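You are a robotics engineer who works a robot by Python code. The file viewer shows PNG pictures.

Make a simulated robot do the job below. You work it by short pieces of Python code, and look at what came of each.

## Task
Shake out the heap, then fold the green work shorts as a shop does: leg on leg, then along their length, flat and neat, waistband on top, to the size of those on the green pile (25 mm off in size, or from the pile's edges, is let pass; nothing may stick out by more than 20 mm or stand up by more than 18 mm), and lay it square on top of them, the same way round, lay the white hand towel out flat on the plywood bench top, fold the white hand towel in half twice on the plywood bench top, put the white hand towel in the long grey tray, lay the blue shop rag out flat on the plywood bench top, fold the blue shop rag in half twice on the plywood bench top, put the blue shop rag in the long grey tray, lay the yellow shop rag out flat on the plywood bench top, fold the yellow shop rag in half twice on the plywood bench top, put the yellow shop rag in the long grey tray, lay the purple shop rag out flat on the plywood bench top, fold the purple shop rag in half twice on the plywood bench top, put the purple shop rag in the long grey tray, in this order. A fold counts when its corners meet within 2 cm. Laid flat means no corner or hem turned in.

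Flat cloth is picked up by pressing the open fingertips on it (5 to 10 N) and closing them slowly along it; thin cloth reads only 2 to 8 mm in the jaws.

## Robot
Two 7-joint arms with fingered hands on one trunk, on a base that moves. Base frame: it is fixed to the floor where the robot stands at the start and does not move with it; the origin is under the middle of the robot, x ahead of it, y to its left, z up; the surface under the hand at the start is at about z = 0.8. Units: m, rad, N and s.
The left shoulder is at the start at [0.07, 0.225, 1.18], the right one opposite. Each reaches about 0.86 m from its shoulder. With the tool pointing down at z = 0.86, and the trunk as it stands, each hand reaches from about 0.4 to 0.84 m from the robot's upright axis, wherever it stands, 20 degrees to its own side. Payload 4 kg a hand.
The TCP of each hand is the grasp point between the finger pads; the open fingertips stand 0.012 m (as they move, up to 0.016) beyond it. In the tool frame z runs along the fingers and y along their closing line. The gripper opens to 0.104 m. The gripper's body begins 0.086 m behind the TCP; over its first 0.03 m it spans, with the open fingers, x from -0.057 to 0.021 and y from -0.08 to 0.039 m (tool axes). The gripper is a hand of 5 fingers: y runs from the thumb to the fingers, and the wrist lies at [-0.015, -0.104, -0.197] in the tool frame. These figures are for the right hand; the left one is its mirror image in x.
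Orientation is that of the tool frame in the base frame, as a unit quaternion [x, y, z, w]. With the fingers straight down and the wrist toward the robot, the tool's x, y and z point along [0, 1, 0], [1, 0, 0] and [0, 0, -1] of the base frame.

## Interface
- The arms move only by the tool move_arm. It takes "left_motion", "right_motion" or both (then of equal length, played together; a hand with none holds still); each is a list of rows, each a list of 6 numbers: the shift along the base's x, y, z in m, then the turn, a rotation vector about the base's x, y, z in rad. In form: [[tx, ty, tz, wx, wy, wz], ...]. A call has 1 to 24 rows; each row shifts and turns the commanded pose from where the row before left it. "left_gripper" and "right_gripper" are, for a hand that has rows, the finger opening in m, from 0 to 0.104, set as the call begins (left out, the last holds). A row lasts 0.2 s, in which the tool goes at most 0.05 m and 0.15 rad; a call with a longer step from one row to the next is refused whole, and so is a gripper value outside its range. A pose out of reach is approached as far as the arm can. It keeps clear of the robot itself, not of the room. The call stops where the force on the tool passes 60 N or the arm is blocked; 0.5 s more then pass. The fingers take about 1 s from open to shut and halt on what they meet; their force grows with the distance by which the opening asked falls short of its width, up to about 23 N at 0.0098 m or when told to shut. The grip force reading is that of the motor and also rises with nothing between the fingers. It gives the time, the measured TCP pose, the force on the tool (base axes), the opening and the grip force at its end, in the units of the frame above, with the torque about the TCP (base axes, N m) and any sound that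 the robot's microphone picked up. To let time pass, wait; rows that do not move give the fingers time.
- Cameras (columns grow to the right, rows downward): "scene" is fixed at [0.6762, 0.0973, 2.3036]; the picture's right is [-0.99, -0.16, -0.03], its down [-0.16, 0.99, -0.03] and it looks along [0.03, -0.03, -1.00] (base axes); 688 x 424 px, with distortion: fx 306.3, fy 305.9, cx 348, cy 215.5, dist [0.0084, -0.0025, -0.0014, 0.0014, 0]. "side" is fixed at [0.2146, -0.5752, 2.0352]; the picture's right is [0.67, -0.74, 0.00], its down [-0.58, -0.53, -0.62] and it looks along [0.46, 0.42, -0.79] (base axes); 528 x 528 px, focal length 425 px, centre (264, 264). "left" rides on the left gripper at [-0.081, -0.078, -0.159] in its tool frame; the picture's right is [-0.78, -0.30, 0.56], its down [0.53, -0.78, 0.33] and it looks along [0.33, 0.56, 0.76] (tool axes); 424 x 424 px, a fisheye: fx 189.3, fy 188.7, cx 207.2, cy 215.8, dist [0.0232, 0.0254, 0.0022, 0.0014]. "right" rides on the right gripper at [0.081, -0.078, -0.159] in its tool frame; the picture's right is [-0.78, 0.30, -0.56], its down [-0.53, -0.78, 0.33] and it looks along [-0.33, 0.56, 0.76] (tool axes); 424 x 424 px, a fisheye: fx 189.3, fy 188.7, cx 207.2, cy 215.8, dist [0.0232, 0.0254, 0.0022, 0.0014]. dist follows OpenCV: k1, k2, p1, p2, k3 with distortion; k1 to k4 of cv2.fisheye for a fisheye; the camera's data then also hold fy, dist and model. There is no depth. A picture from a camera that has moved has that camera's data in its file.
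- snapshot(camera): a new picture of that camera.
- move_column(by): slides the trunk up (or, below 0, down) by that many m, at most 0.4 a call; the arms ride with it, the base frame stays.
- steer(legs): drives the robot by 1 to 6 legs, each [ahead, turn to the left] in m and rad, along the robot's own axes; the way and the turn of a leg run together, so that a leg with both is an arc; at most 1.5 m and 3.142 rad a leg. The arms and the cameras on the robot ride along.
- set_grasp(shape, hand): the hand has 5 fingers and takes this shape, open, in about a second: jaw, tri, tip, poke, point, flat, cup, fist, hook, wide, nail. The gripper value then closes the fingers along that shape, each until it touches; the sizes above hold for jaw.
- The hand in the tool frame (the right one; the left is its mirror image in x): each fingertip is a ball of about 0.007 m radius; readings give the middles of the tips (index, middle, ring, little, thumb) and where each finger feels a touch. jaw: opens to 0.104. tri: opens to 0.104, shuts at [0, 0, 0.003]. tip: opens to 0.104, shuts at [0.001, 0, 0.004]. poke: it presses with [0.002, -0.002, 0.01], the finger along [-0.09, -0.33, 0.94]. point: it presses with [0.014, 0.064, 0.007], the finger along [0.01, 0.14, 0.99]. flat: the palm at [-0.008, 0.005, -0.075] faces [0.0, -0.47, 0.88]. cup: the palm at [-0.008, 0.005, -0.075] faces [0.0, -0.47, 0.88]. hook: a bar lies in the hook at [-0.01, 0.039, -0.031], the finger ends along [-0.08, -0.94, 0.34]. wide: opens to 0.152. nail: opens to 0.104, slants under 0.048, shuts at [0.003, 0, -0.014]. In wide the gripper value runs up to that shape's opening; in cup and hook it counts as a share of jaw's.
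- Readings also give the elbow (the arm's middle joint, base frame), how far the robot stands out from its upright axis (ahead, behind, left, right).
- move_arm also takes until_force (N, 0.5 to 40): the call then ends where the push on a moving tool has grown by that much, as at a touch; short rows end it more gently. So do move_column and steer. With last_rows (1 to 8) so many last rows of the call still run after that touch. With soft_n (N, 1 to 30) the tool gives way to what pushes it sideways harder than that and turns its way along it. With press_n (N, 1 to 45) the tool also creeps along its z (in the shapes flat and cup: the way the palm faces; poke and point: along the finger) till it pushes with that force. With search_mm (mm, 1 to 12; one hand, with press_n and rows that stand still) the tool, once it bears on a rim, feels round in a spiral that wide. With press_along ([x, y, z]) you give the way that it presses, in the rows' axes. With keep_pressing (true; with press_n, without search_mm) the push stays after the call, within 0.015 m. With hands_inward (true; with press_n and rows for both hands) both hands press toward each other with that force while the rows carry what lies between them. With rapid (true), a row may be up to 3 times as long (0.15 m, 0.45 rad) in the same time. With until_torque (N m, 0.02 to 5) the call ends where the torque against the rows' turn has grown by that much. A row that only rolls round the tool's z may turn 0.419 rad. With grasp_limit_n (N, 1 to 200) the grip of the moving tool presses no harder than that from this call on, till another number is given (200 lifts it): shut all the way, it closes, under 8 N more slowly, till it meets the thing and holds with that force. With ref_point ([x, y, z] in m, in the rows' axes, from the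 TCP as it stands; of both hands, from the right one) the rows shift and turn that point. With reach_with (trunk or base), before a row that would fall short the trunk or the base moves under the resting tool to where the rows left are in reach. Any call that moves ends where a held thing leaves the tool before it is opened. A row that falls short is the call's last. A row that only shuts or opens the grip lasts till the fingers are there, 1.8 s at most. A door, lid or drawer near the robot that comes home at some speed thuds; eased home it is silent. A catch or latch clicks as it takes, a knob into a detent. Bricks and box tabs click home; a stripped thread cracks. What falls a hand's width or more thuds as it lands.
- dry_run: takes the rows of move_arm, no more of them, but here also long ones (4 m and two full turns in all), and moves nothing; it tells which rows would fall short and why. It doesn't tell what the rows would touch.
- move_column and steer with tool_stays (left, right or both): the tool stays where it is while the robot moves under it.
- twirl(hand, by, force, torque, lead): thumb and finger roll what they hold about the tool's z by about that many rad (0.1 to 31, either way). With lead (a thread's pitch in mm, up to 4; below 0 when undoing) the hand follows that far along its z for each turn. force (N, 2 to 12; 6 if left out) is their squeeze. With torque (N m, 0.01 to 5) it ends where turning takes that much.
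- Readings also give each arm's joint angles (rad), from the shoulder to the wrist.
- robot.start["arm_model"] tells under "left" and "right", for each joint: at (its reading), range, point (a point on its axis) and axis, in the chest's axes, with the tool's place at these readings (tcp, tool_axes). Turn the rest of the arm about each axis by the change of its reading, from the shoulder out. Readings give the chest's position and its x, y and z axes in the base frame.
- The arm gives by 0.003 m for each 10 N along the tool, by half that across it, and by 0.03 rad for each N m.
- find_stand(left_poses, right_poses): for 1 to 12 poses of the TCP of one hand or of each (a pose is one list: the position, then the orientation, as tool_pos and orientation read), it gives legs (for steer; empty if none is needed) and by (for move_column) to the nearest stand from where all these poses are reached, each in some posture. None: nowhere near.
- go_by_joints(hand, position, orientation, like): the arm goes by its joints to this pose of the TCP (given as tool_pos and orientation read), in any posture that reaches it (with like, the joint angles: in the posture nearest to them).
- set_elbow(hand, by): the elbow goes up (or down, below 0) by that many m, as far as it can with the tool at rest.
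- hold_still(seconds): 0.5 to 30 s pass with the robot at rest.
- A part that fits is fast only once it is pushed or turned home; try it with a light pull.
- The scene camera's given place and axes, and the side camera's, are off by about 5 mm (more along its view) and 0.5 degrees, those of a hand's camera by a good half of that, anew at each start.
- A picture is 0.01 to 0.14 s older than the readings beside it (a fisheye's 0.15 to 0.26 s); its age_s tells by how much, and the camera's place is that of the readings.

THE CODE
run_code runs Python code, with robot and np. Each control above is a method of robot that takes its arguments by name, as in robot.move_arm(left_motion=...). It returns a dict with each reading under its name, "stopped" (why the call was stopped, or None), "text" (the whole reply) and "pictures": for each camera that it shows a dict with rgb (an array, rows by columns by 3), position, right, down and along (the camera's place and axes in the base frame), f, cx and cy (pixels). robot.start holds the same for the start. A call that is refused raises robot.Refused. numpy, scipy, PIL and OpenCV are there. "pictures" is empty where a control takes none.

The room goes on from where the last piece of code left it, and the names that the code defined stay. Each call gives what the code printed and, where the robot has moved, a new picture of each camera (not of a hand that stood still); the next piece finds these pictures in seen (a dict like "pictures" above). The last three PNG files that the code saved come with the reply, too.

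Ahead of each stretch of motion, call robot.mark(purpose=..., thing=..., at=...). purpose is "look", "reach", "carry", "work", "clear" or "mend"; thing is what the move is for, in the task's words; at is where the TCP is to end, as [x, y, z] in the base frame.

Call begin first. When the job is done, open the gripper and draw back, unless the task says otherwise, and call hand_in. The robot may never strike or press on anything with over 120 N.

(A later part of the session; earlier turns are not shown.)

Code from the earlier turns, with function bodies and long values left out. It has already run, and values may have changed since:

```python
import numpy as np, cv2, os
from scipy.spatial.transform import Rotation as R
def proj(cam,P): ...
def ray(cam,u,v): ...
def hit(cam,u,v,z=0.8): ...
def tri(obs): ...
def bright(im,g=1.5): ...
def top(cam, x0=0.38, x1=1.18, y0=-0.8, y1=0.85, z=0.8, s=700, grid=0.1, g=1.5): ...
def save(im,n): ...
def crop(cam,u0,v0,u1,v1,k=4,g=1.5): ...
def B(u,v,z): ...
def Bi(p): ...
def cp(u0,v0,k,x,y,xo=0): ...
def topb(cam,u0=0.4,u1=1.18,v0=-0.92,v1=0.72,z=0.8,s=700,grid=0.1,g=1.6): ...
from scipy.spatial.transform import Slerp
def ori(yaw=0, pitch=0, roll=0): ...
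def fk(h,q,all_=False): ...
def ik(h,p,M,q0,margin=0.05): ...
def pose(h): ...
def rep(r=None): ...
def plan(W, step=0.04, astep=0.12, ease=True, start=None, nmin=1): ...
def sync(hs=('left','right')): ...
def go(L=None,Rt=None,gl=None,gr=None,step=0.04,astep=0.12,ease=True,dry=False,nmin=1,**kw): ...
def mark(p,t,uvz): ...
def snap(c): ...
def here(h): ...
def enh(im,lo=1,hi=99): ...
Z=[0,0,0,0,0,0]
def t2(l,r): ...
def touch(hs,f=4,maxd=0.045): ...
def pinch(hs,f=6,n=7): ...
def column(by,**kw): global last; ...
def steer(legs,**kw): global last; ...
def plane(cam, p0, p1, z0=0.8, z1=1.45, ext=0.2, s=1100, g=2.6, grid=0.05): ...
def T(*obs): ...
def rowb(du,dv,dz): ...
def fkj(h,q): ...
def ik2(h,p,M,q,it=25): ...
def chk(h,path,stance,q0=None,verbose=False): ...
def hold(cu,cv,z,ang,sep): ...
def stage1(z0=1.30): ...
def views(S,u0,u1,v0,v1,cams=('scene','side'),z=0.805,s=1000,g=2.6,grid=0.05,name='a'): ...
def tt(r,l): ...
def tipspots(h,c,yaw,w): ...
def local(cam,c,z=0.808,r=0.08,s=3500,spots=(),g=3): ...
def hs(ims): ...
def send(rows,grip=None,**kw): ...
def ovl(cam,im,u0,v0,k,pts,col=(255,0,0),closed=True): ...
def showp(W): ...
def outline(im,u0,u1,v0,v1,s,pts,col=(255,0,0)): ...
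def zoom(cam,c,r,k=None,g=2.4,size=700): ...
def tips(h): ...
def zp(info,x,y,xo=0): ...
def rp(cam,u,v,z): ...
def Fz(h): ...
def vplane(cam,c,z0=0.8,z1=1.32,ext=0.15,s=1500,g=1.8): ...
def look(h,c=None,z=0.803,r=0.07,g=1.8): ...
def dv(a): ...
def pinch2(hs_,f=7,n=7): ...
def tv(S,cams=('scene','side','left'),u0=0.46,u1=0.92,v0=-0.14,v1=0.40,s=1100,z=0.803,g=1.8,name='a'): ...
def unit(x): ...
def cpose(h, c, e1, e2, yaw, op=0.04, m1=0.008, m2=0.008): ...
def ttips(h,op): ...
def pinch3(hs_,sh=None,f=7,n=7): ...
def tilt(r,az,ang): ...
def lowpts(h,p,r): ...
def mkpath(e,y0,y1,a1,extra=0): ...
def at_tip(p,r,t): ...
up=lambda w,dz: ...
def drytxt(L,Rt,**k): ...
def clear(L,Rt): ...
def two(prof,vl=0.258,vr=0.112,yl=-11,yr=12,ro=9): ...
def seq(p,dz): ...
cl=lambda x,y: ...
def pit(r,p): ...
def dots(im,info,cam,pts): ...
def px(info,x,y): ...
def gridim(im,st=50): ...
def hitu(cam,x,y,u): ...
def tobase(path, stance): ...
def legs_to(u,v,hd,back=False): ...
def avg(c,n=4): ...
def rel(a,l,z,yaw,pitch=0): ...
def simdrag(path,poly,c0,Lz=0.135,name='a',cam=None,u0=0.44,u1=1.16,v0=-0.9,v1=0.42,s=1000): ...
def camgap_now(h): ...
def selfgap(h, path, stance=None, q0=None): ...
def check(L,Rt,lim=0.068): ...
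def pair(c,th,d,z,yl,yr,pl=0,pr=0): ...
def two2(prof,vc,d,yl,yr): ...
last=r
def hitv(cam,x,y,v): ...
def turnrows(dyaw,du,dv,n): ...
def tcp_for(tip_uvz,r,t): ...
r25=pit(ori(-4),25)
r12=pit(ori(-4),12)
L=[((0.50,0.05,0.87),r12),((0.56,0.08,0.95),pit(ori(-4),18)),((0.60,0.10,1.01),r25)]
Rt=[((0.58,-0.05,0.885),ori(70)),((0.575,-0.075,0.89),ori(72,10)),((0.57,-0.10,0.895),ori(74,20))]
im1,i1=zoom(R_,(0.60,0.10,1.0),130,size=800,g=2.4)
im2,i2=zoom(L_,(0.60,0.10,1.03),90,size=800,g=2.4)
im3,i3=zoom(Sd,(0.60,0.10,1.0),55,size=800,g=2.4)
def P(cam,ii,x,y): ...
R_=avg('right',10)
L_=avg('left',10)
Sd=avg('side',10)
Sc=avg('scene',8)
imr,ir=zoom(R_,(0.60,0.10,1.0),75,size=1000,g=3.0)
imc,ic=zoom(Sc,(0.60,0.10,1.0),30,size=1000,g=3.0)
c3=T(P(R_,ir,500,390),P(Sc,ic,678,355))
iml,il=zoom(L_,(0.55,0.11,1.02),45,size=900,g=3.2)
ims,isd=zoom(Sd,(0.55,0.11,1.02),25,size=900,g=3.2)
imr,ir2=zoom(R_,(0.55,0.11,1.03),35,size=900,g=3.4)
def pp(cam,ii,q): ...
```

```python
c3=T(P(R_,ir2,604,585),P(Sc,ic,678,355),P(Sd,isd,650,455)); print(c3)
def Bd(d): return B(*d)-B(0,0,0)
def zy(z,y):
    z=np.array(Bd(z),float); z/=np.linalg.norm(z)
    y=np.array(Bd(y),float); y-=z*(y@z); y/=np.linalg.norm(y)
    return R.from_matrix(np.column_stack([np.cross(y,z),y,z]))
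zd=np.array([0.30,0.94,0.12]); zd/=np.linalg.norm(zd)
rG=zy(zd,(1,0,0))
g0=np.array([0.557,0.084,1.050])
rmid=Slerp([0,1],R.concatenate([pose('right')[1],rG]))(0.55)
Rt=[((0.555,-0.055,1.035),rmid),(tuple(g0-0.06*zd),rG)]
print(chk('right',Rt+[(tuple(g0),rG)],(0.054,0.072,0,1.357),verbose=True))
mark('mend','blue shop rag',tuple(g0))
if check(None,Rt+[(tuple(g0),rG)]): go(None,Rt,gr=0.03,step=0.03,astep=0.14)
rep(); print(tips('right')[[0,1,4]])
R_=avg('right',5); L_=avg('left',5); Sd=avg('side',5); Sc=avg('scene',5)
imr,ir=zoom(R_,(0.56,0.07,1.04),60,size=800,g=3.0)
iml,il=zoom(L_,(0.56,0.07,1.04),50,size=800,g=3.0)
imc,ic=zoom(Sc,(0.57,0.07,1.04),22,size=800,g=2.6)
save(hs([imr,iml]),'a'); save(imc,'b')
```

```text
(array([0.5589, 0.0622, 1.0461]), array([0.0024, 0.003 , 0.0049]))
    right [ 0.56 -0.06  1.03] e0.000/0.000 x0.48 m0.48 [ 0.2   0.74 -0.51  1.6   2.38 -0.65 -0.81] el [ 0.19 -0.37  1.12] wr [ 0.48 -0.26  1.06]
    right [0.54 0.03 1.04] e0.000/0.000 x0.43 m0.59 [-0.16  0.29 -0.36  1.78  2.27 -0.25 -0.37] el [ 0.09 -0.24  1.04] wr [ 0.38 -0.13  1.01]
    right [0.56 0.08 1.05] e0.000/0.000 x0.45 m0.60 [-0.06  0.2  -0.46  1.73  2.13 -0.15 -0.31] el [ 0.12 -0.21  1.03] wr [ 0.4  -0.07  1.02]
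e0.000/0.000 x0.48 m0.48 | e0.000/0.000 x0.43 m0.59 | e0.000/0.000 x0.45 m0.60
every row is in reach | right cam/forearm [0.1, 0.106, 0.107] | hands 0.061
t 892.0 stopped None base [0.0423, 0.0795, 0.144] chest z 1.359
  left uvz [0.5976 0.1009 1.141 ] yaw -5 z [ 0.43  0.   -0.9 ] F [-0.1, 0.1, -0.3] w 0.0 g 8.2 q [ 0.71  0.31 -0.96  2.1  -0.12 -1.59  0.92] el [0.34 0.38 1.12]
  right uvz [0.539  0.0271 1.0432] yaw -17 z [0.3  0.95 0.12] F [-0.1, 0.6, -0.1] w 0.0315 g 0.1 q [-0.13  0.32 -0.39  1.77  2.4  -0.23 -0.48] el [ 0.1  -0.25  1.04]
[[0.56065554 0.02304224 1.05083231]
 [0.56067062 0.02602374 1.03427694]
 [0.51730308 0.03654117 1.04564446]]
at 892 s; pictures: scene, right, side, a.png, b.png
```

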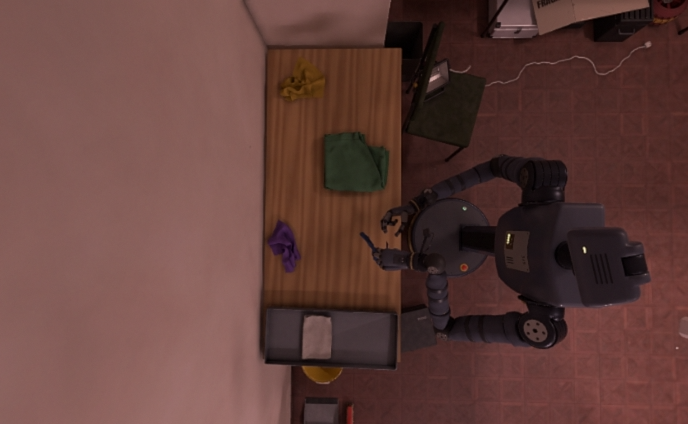

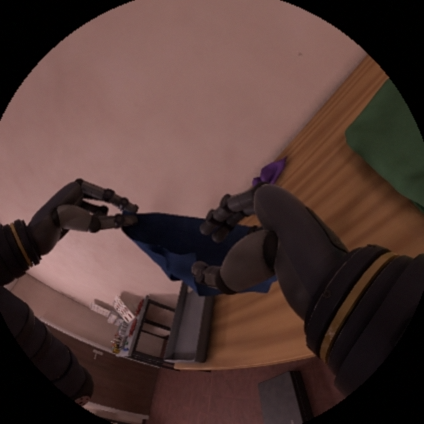

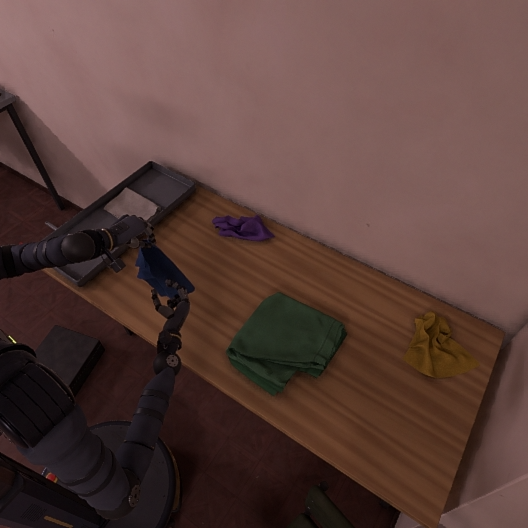

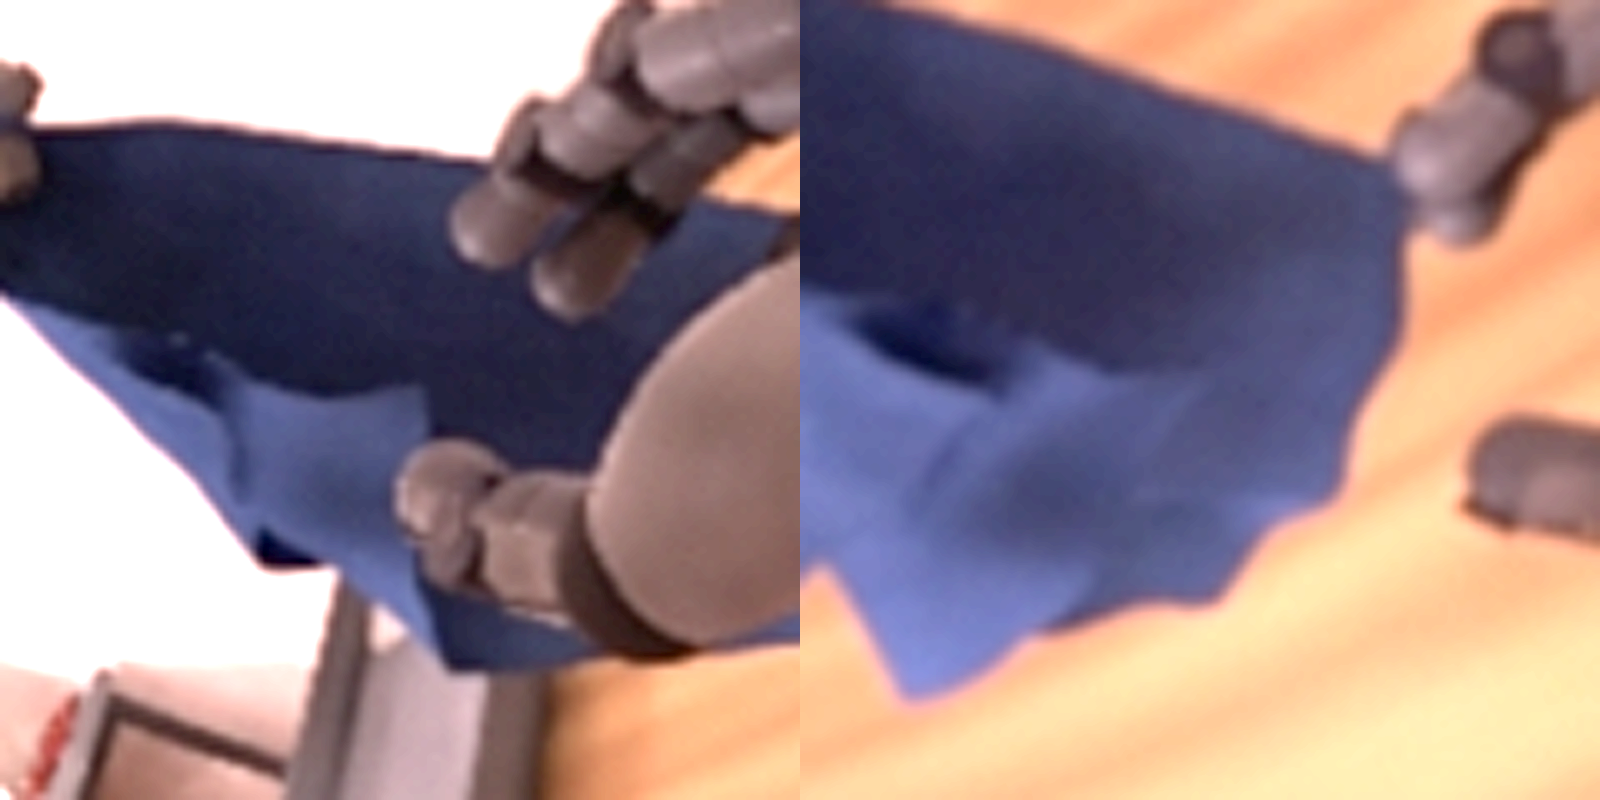

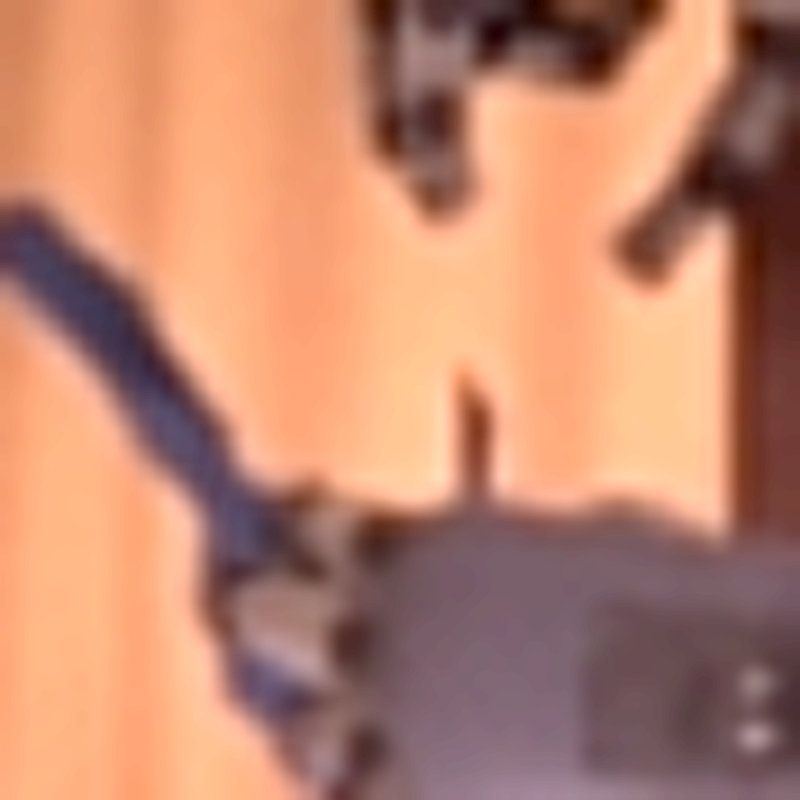

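```python
c3,err=T(P(R_,ir,422,385),P(L_,il,405,375),P(Sc,ic,468,370)); print(c3,err)
print('ends edge',T(P(R_,ir,320,398),P(L_,il,310,375)), T(P(R_,ir,240,375),P(L_,il,235,340)))
g0=np.array([c3[0]-0.003,c3[1]+0.019,c3[2]+0.001]); print(g0)
Rt=[((g0[0]-0.002,g0[1]-0.035,g0[2]-0.002),rG),(tuple(g0),rG)]
if check(None,Rt): go(None,Rt,step=0.015)
R_=avg('right',3); L_=avg('left',3)
imr,ir=zoom(R_,tuple(g0),45,size=800,g=3.0)
iml,il=zoom(L_,tuple(g0),45,size=800,g=3.0)
save(hs([imr,iml]),'a'); print(tips('right')[[0,1,4]])
```

```text
[0.5609 0.0634 1.0414] [0.0022 0.0052 0.0041]
ends edge (array([0.5633, 0.0793, 1.0533]), array([0.0023, 0.0023])) (array([0.5642, 0.0834, 1.0691]), array([0.0032, 0.0032]))
[0.5579 0.0824 1.0424]
every row is in reach | right cam/forearm [0.107, 0.107] | hands 0.068
[[0.58034263 0.07840502 1.05165164]
 [0.58037234 0.08136768 1.03509291]
 [0.5370089  0.09194664 1.04641889]]
at 894 s; pictures: scene, right, side, a.png
```

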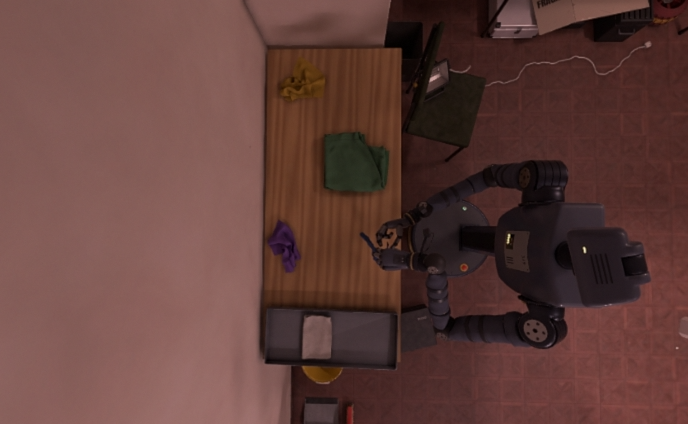

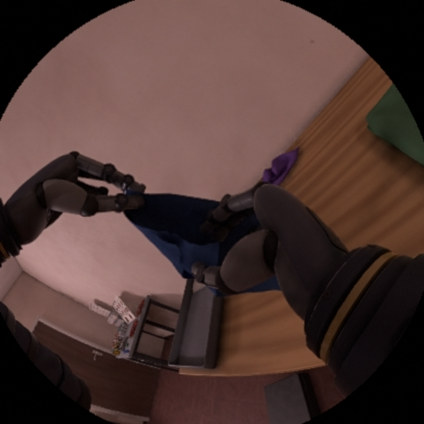

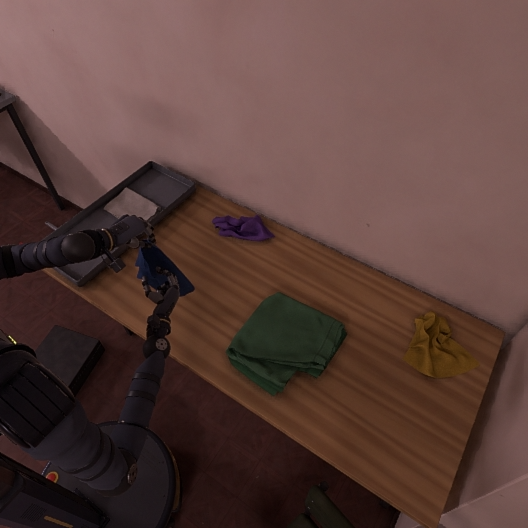

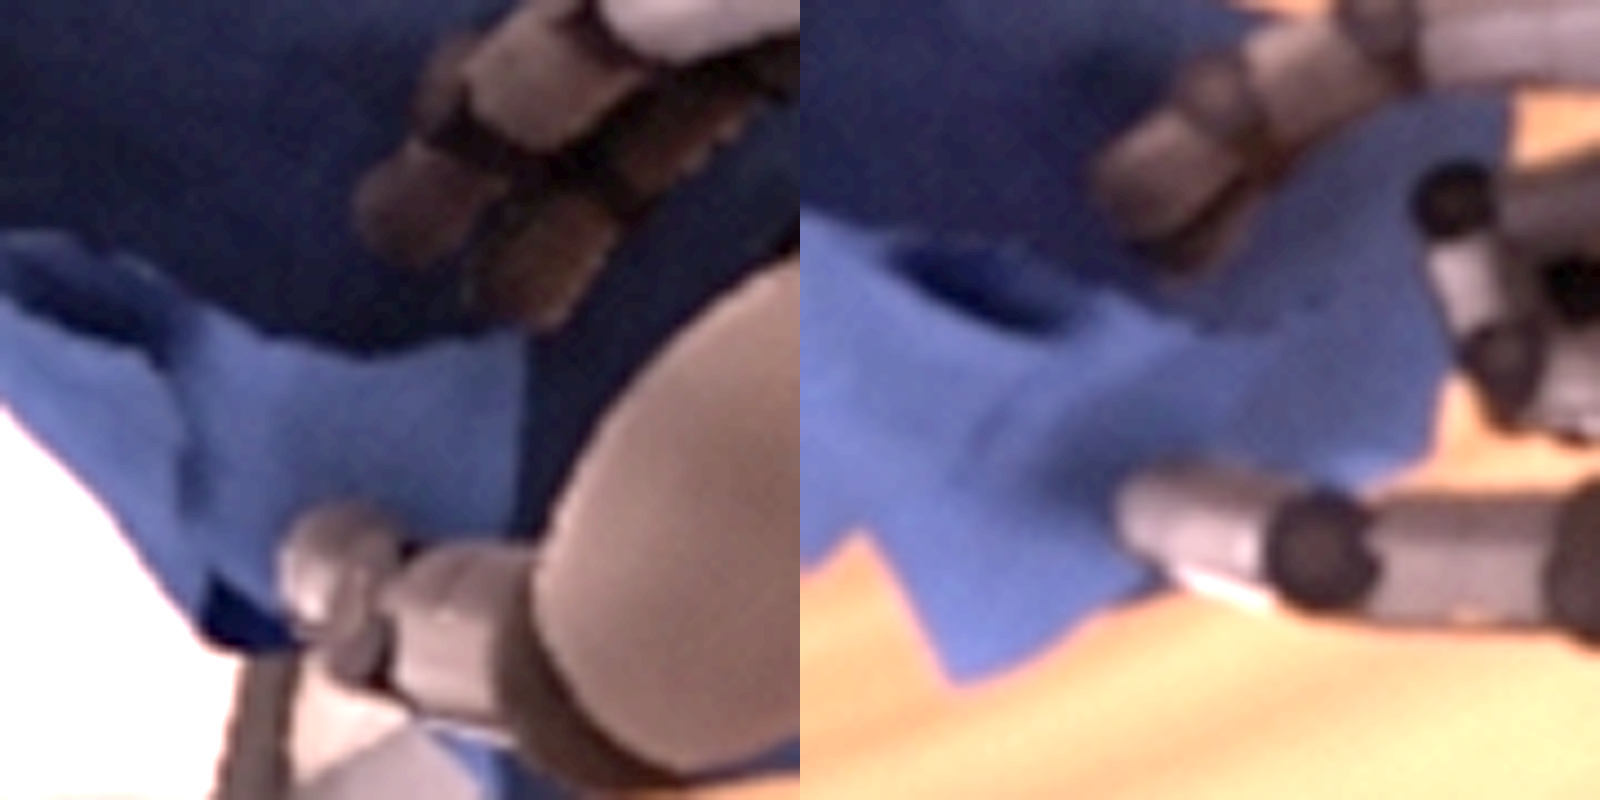

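```python
send({'right':[Z]*4},{'right':0.0},grasp_limit_n=8)
print(last['right_fingertips'],last['right_finger_force'])
go([((0.598,0.103,1.145),r25)],None,gl=0.035,nmin=2)
rH=pit(ori(10),40)
rmid=Slerp([0,1],R.concatenate([rG,rH]))(0.5)
L=[((0.58,0.17,1.17),r25),((0.56,0.25,1.14),pit(ori(-20),30)),((0.54,0.30,1.08),pit(ori(-30),35))]
Rt=[((0.56,0.07,1.05),rG),((0.59,0.05,1.12),rmid),((0.62,0.06,1.21),rH)]
if check(L,Rt): go(L,Rt,step=0.03,astep=0.12)
rep(); print(last['right_fingertips'])
R_=avg('right',4); L_=avg('left',4); Sd=avg('side',4); Sc=avg('scene',4)
imr,ir=zoom(R_,(0.62,0.06,1.03),80,size=800,g=2.6)
iml,il=zoom(L_,(0.62,0.06,1.03),130,size=800,g=2.6)
ims,isd=zoom(Sd,(0.62,0.06,1.03),60,size=800,g=2.4)
imc,ic=zoom(Sc,(0.62,0.06,1.03),35,size=800,g=2.4)
save(hs([imr,iml]),'a'); save(hs([ims,imc]),'b')
```

```text
[[0.0093, 0.0023, 0.0038], [-0.008, 0.0017, 0.0044], [-0.0248, -0.0067, -0.0586], [-0.0363, -0.0082, -0.0649], [0.0003, -0.0071, 0.0032]] 8.7
every row is in reach | left cam/forearm [0.107, 0.107, 0.107] | right cam/forearm [0.107, 0.107, 0.096] | hands 0.078
t 903.0 stopped None base [0.0423, 0.0795, 0.144] chest z 1.3578
  left uvz [0.5397 0.2987 1.0788] yaw -35 z [ 0.57 -0.   -0.82] F [-0.2, -0.6, 0.1] w 0.035 g 0.1 q [ 0.12  1.19 -0.61  2.31 -0.07 -0.64  0.86] el [0.16 0.6  1.23]
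  right uvz [0.62   0.0583 1.2109] yaw 13 z [ 0.64 -0.01 -0.77] F [0.3, -0.3, -0.2] w 0.0 g 7.3 q [ 0.58  0.12 -0.76  2.1  -0.34 -1.4   0.56] el [ 0.31 -0.18  1.09]
[[0.0093, 0.0023, 0.0038], [-0.0094, 0.0015, 0.0047], [-0.0248, -0.0046, -0.0657], [-0.0365, -0.005, -0.071], [0.0003, -0.0061, 0.0032]]
at 904 s; pictures: scene, right, left, side, a.png, b.png
```

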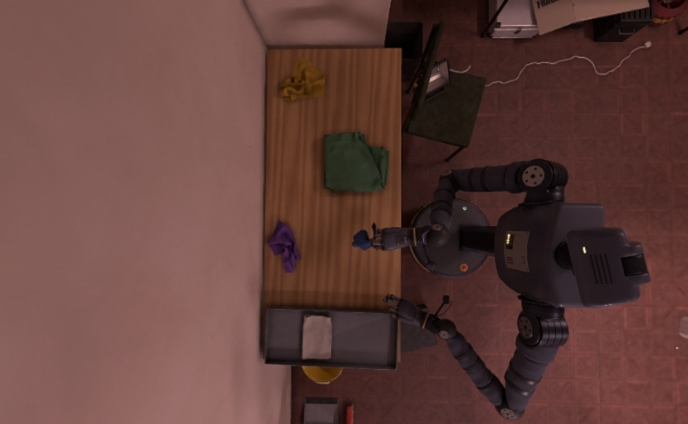

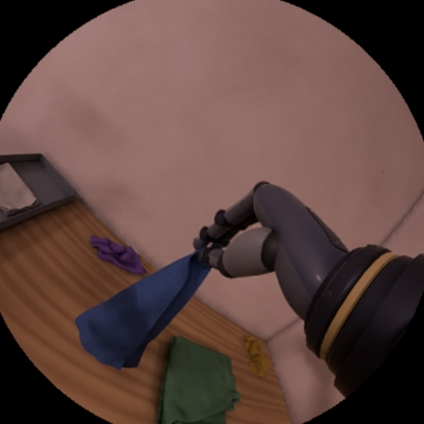

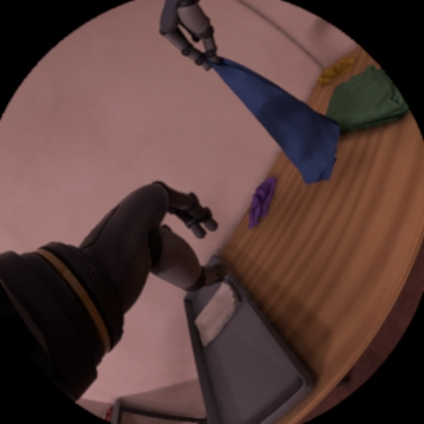

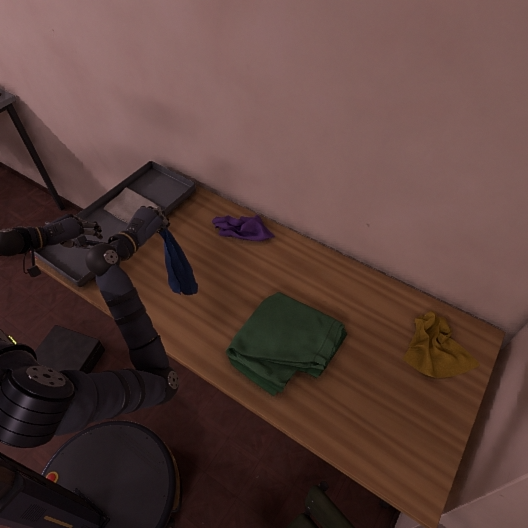

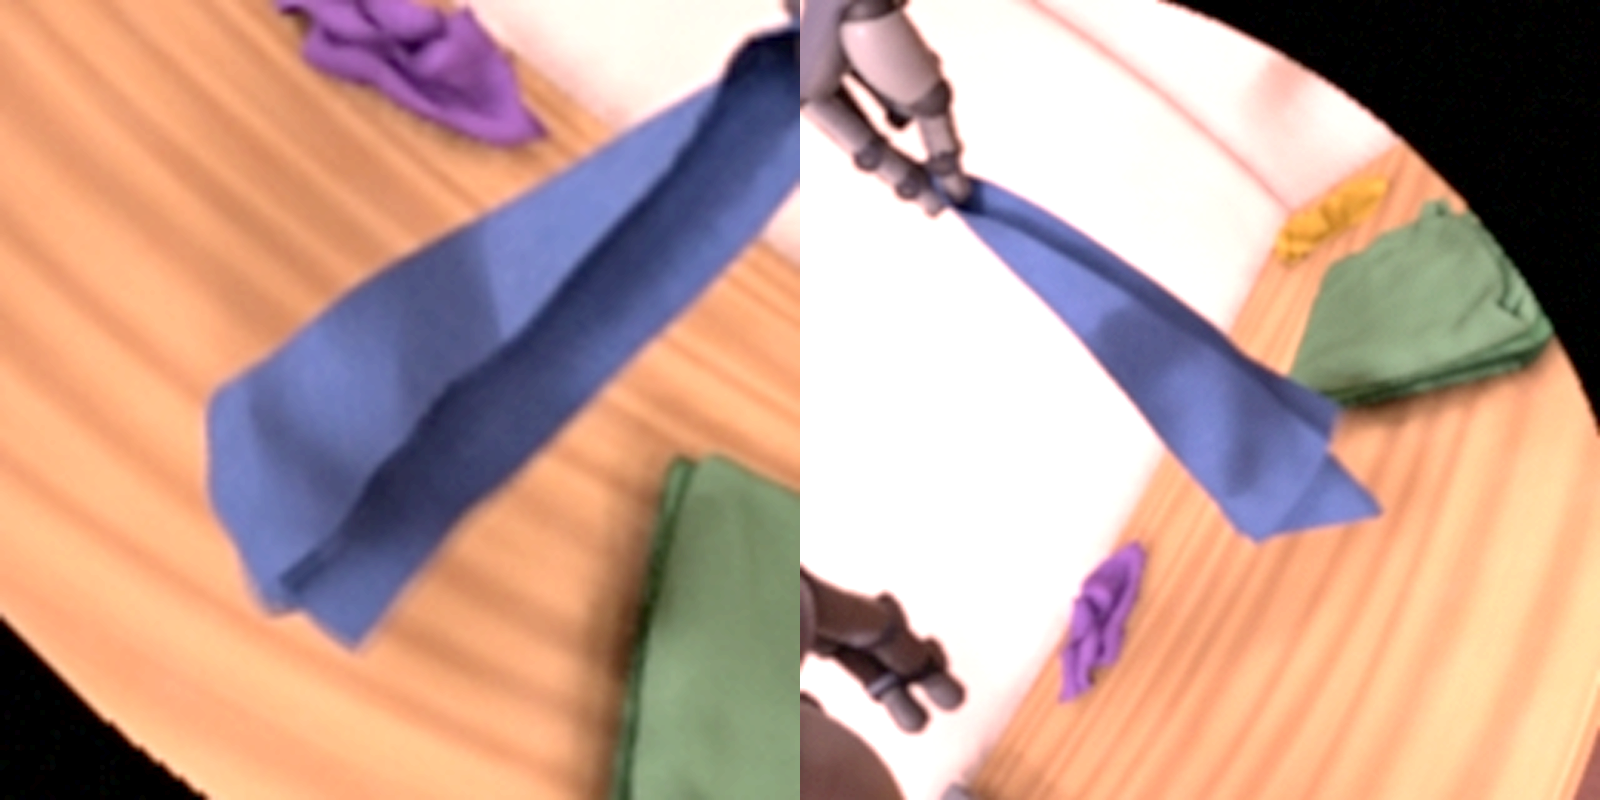

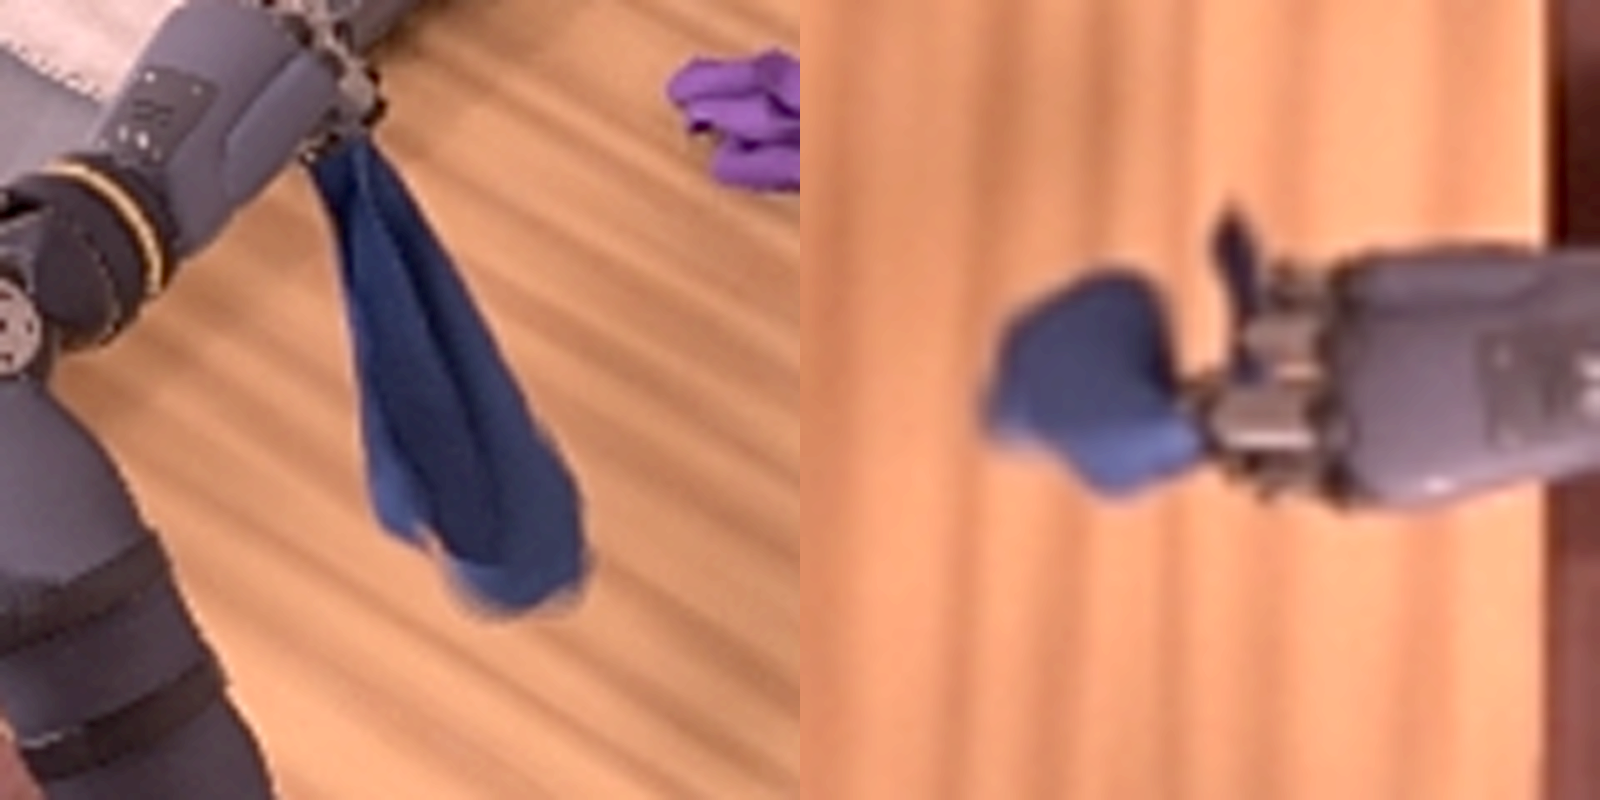

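```python
import time
time.sleep(2.5); snap('scene'); time.sleep(2.5)
R_=avg('right',4); L_=avg('left',4); Sd=avg('side',4); Sc=avg('scene',4)
imr,ir=zoom(R_,(0.63,0.06,0.93),45,size=800,g=2.8)
iml,il=zoom(L_,(0.63,0.06,0.93),45,size=800,g=2.8)
ims,isd=zoom(Sd,(0.63,0.06,0.95),32,size=800,g=2.6)
imc,ic=zoom(Sc,(0.63,0.06,0.95),20,size=800,g=2.6)
save(hs([imr,iml]),'a'); save(hs([ims,imc]),'b')
```

```text
at 907 s; pictures: a.png, b.png
```

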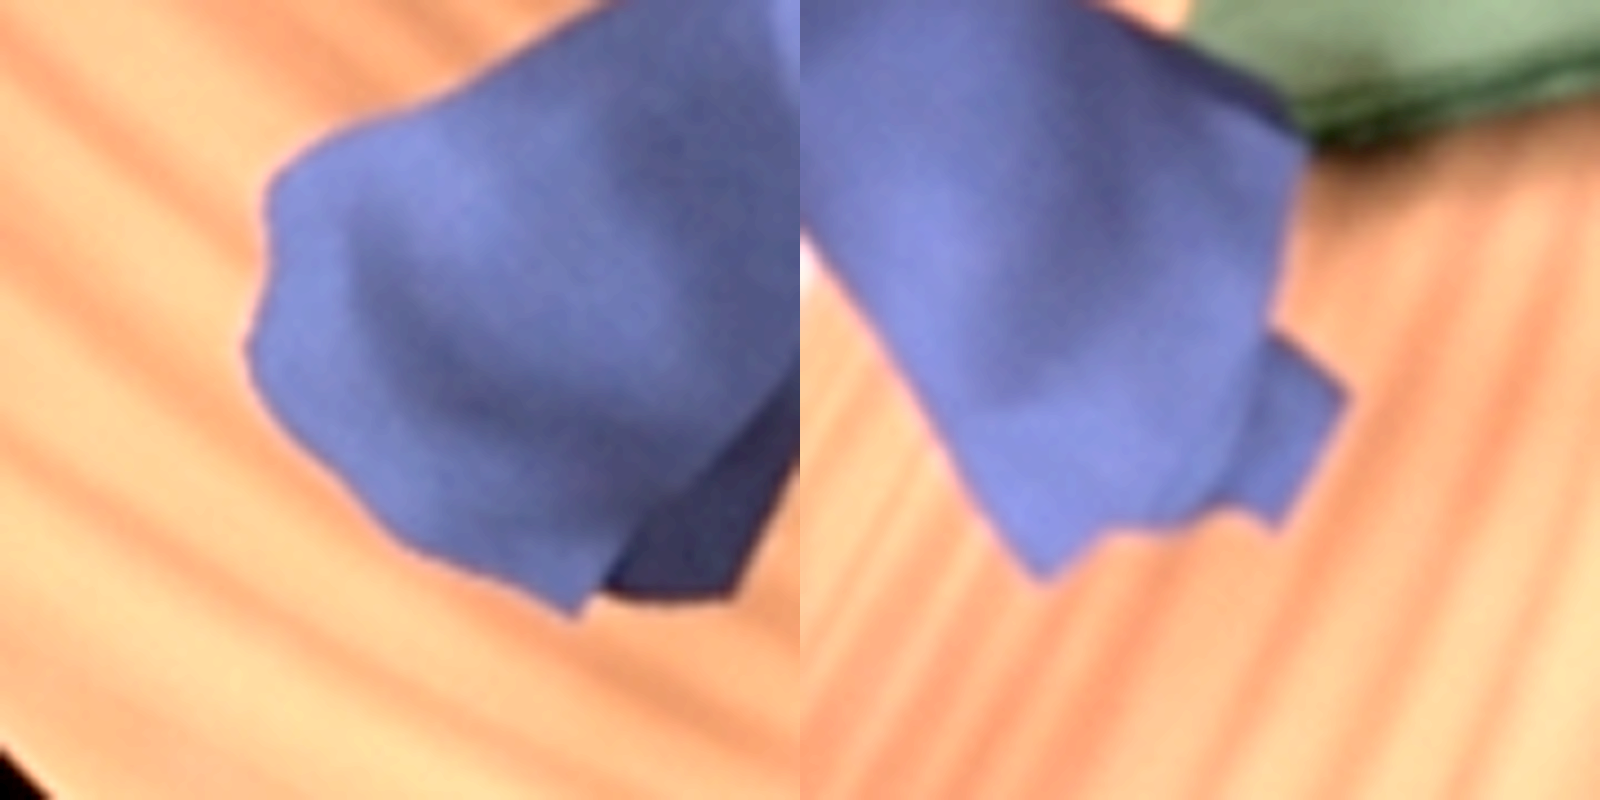

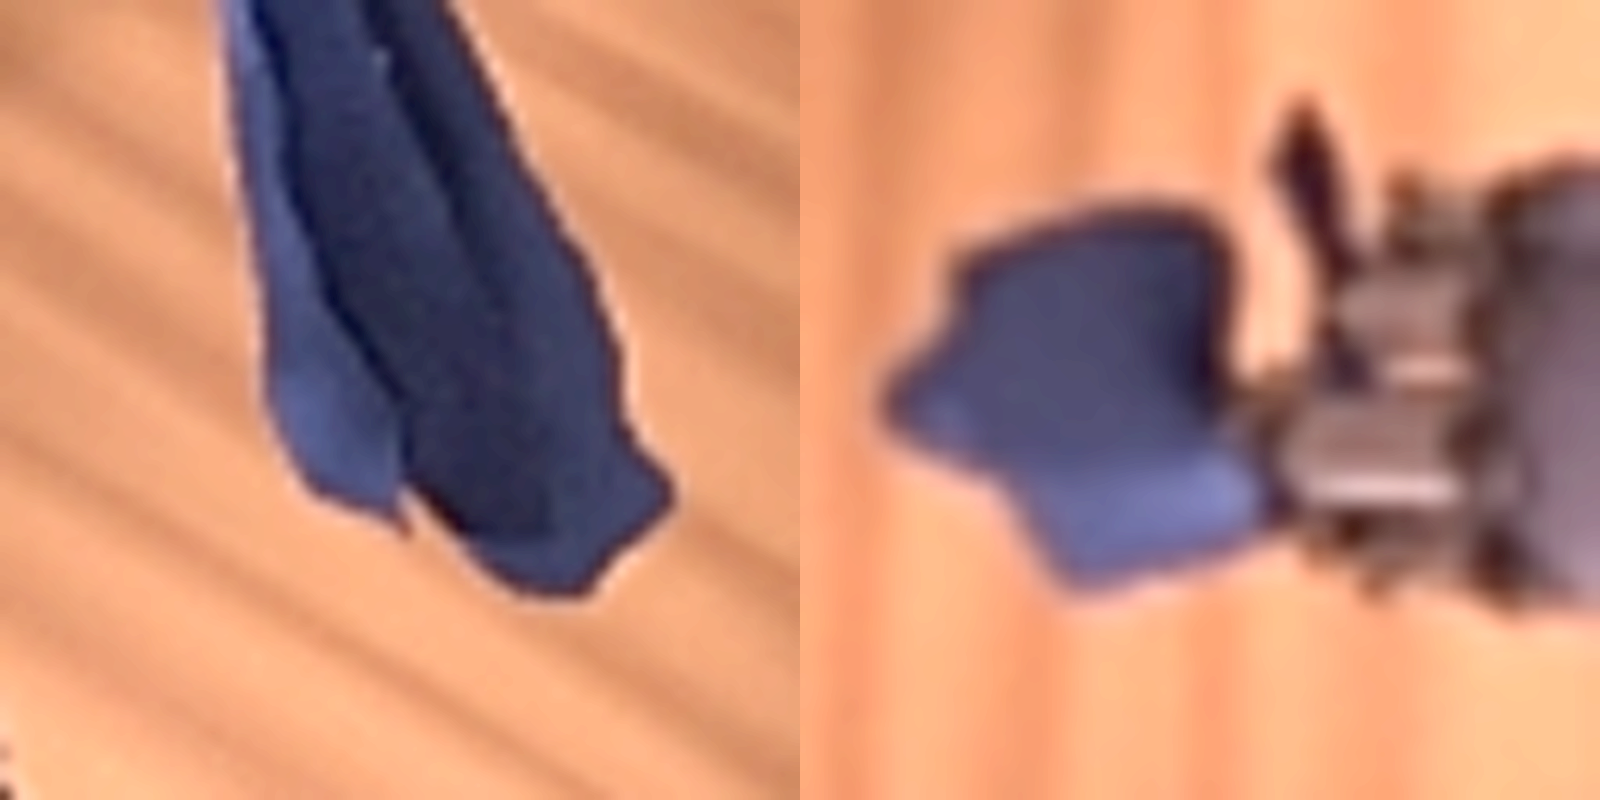

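```python
print('left fin',T(P(R_,ir,578,618),P(L_,il,510,150),P(Sd,isd,405,535)))
print('left fin (2)',T(P(R_,ir,578,618),P(L_,il,510,150)))
print('right fin',T(P(R_,ir,735,598),P(Sc,ic,500,100),P(Sd,isd,548,535)))
print('right fin (2)',T(P(R_,ir,735,598),P(Sc,ic,500,100)))
print('left bulge',T(P(R_,ir,272,190),P(L_,il,245,582),P(Sc,ic,270,595)))
print('bottom',T(P(L_,il,552,400),P(Sd,isd,560,600)),T(P(L_,il,478,530),P(Sd,isd,675,495)),T(P(L_,il,478,530),P(Sc,ic,85,405)))
print('edge',T(P(R_,ir,400,545),P(L_,il,470,320)),T(P(R_,ir,248,350),P(L_,il,380,530)))
imr2,ir2=zoom(R_,(0.62,0.06,1.03),80,size=800,g=2.6)
iml2,il2=zoom(L_,(0.62,0.06,1.03),100,size=800,g=2.6)
save(hs([imr2,iml2]),'a')
```

```text
left fin (array([0.5909, 0.0239, 0.9652]), array([0.0016, 0.0015, 0.0012]))
left fin (2) (array([0.5935, 0.021 , 0.9614]), array([0.0001, 0.0001]))
right fin (array([ 0.6105, -0.0057,  0.9666]), array([0.0005, 0.0016, 0.0012]))
right fin (2) (array([ 0.6114, -0.0068,  0.9636]), array([0.0003, 0.0003]))
left bulge (array([0.6594, 0.1051, 0.9266]), array([0.0022, 0.0016, 0.0012]))
bottom (array([0.6316, 0.0233, 0.8887]), array([0.0002, 0.0002])) (array([0.6836, 0.034 , 0.8543]), array([0.0064, 0.0064])) (array([0.6899, 0.0493, 0.8535]), array([0.0207, 0.0207]))
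edge (array([0.5963, 0.0553, 0.9497]), array([0.0028, 0.0028])) (array([0.6218, 0.0934, 0.9296]), array([0.0007, 0.0007]))
at 907 s; pictures: a.png
```

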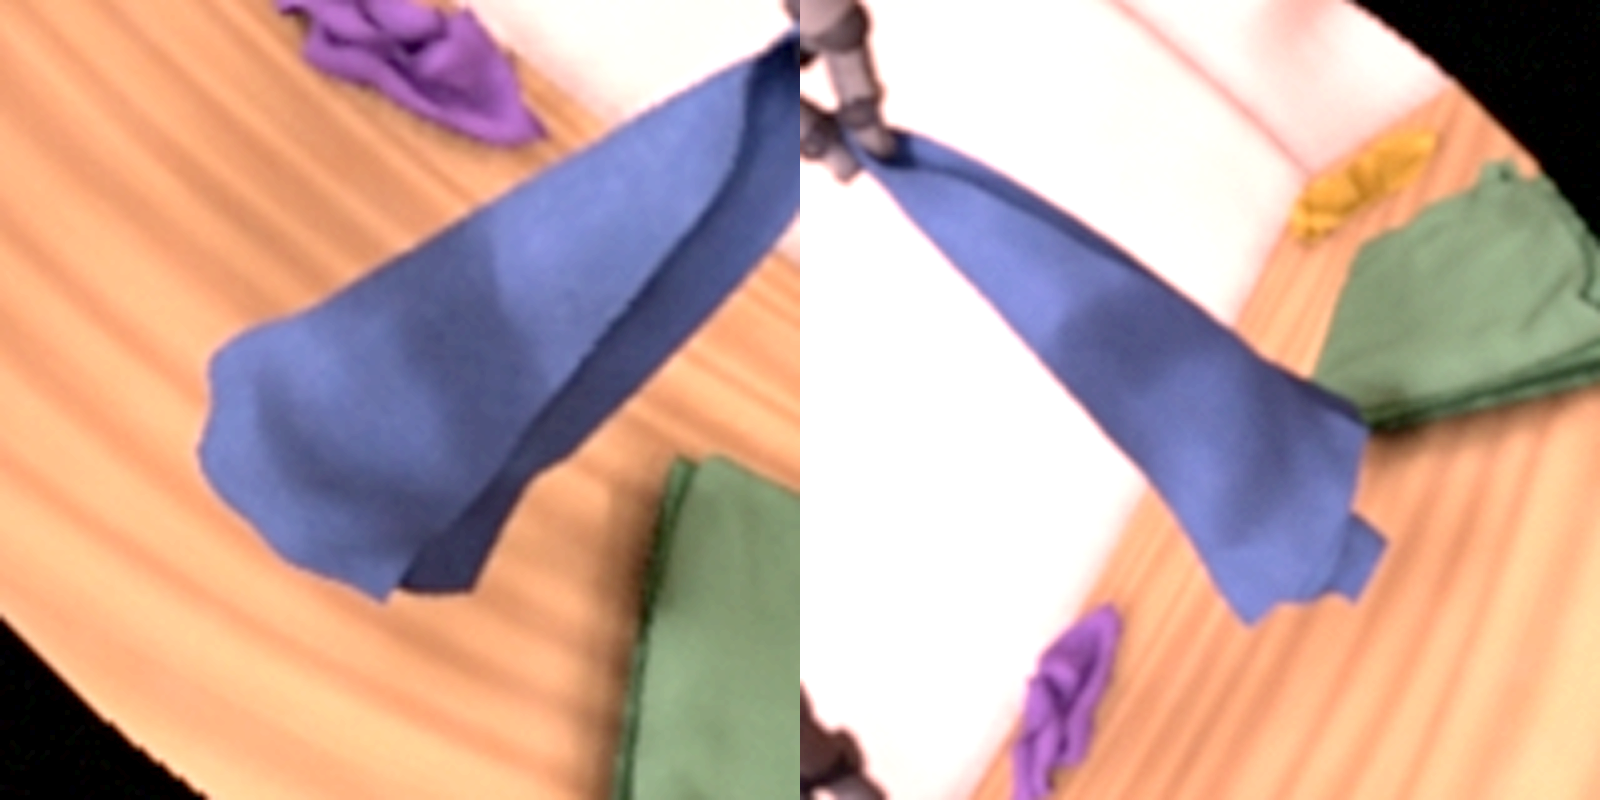

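```python
def yp(yaw,pitch,roll=0):
    return ori(yaw,pitch,roll)
rH2=ori(-30,70)
Rt=[((0.635,0.04,1.215),ori(-10,58)),((0.65,0.02,1.22),rH2)]
print(chk('right',Rt,(0.054,0.072,0,1.357),verbose=True))
if check(None,Rt): go(None,Rt,step=0.03,astep=0.12)
rep()
time.sleep(2.5); snap('scene'); time.sleep(2.5)
R_=avg('right',3); L_=avg('left',3); Sd=avg('side',3); Sc=avg('scene',3)
c0=(0.66,0.02,1.0)
imr,ir=zoom(R_,c0,70,size=800,g=2.6)
iml,il=zoom(L_,c0,80,size=800,g=2.6)
ims,isd=zoom(Sd,c0,45,size=800,g=2.4)
imc,ic=zoom(Sc,c0,22,size=800,g=2.4)
save(hs([imr,iml]),'a'); save(hs([ims,imc]),'b')
```

```text
right [0.64 0.04 1.22] e0.000/0.000 x0.38 m0.48 [ 0.45  0.08 -0.85  1.99 -0.98 -1.26  0.95] el [ 0.28 -0.16  1.07] wr [0.41 0.06 1.23]
    right [0.65 0.02 1.22] e0.000/0.000 x0.46 m0.36 [ 0.51 -0.04 -0.9   1.68 -1.42 -1.43  1.16] el [ 0.29 -0.13  1.08] wr [0.45 0.12 1.19]
e0.000/0.000 x0.38 m0.48 | e0.000/0.000 x0.46 m0.36
every row is in reach | right cam/forearm [0.107, 0.107] | hands 0.074
t 909.3 stopped None base [0.0423, 0.0795, 0.144] chest z 1.358
  left uvz [0.5399 0.2987 1.0789] yaw -35 z [ 0.57 -0.   -0.82] F [-0.4, 0.1, -0.2] w 0.035 g 0.0 q [ 0.12  1.19 -0.61  2.31 -0.07 -0.64  0.86] el [0.16 0.6  1.23]
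  right uvz [0.6507 0.0197 1.2212] yaw -30 z [ 0.81 -0.47 -0.34] F [0.1, -0.3, -0.7] w 0.0 g 7.8 q [ 0.6   0.02 -1.    1.67 -1.33 -1.52  1.18] el [ 0.31 -0.15  1.09]
at 914 s; pictures: scene, right, side, a.png, b.png
```

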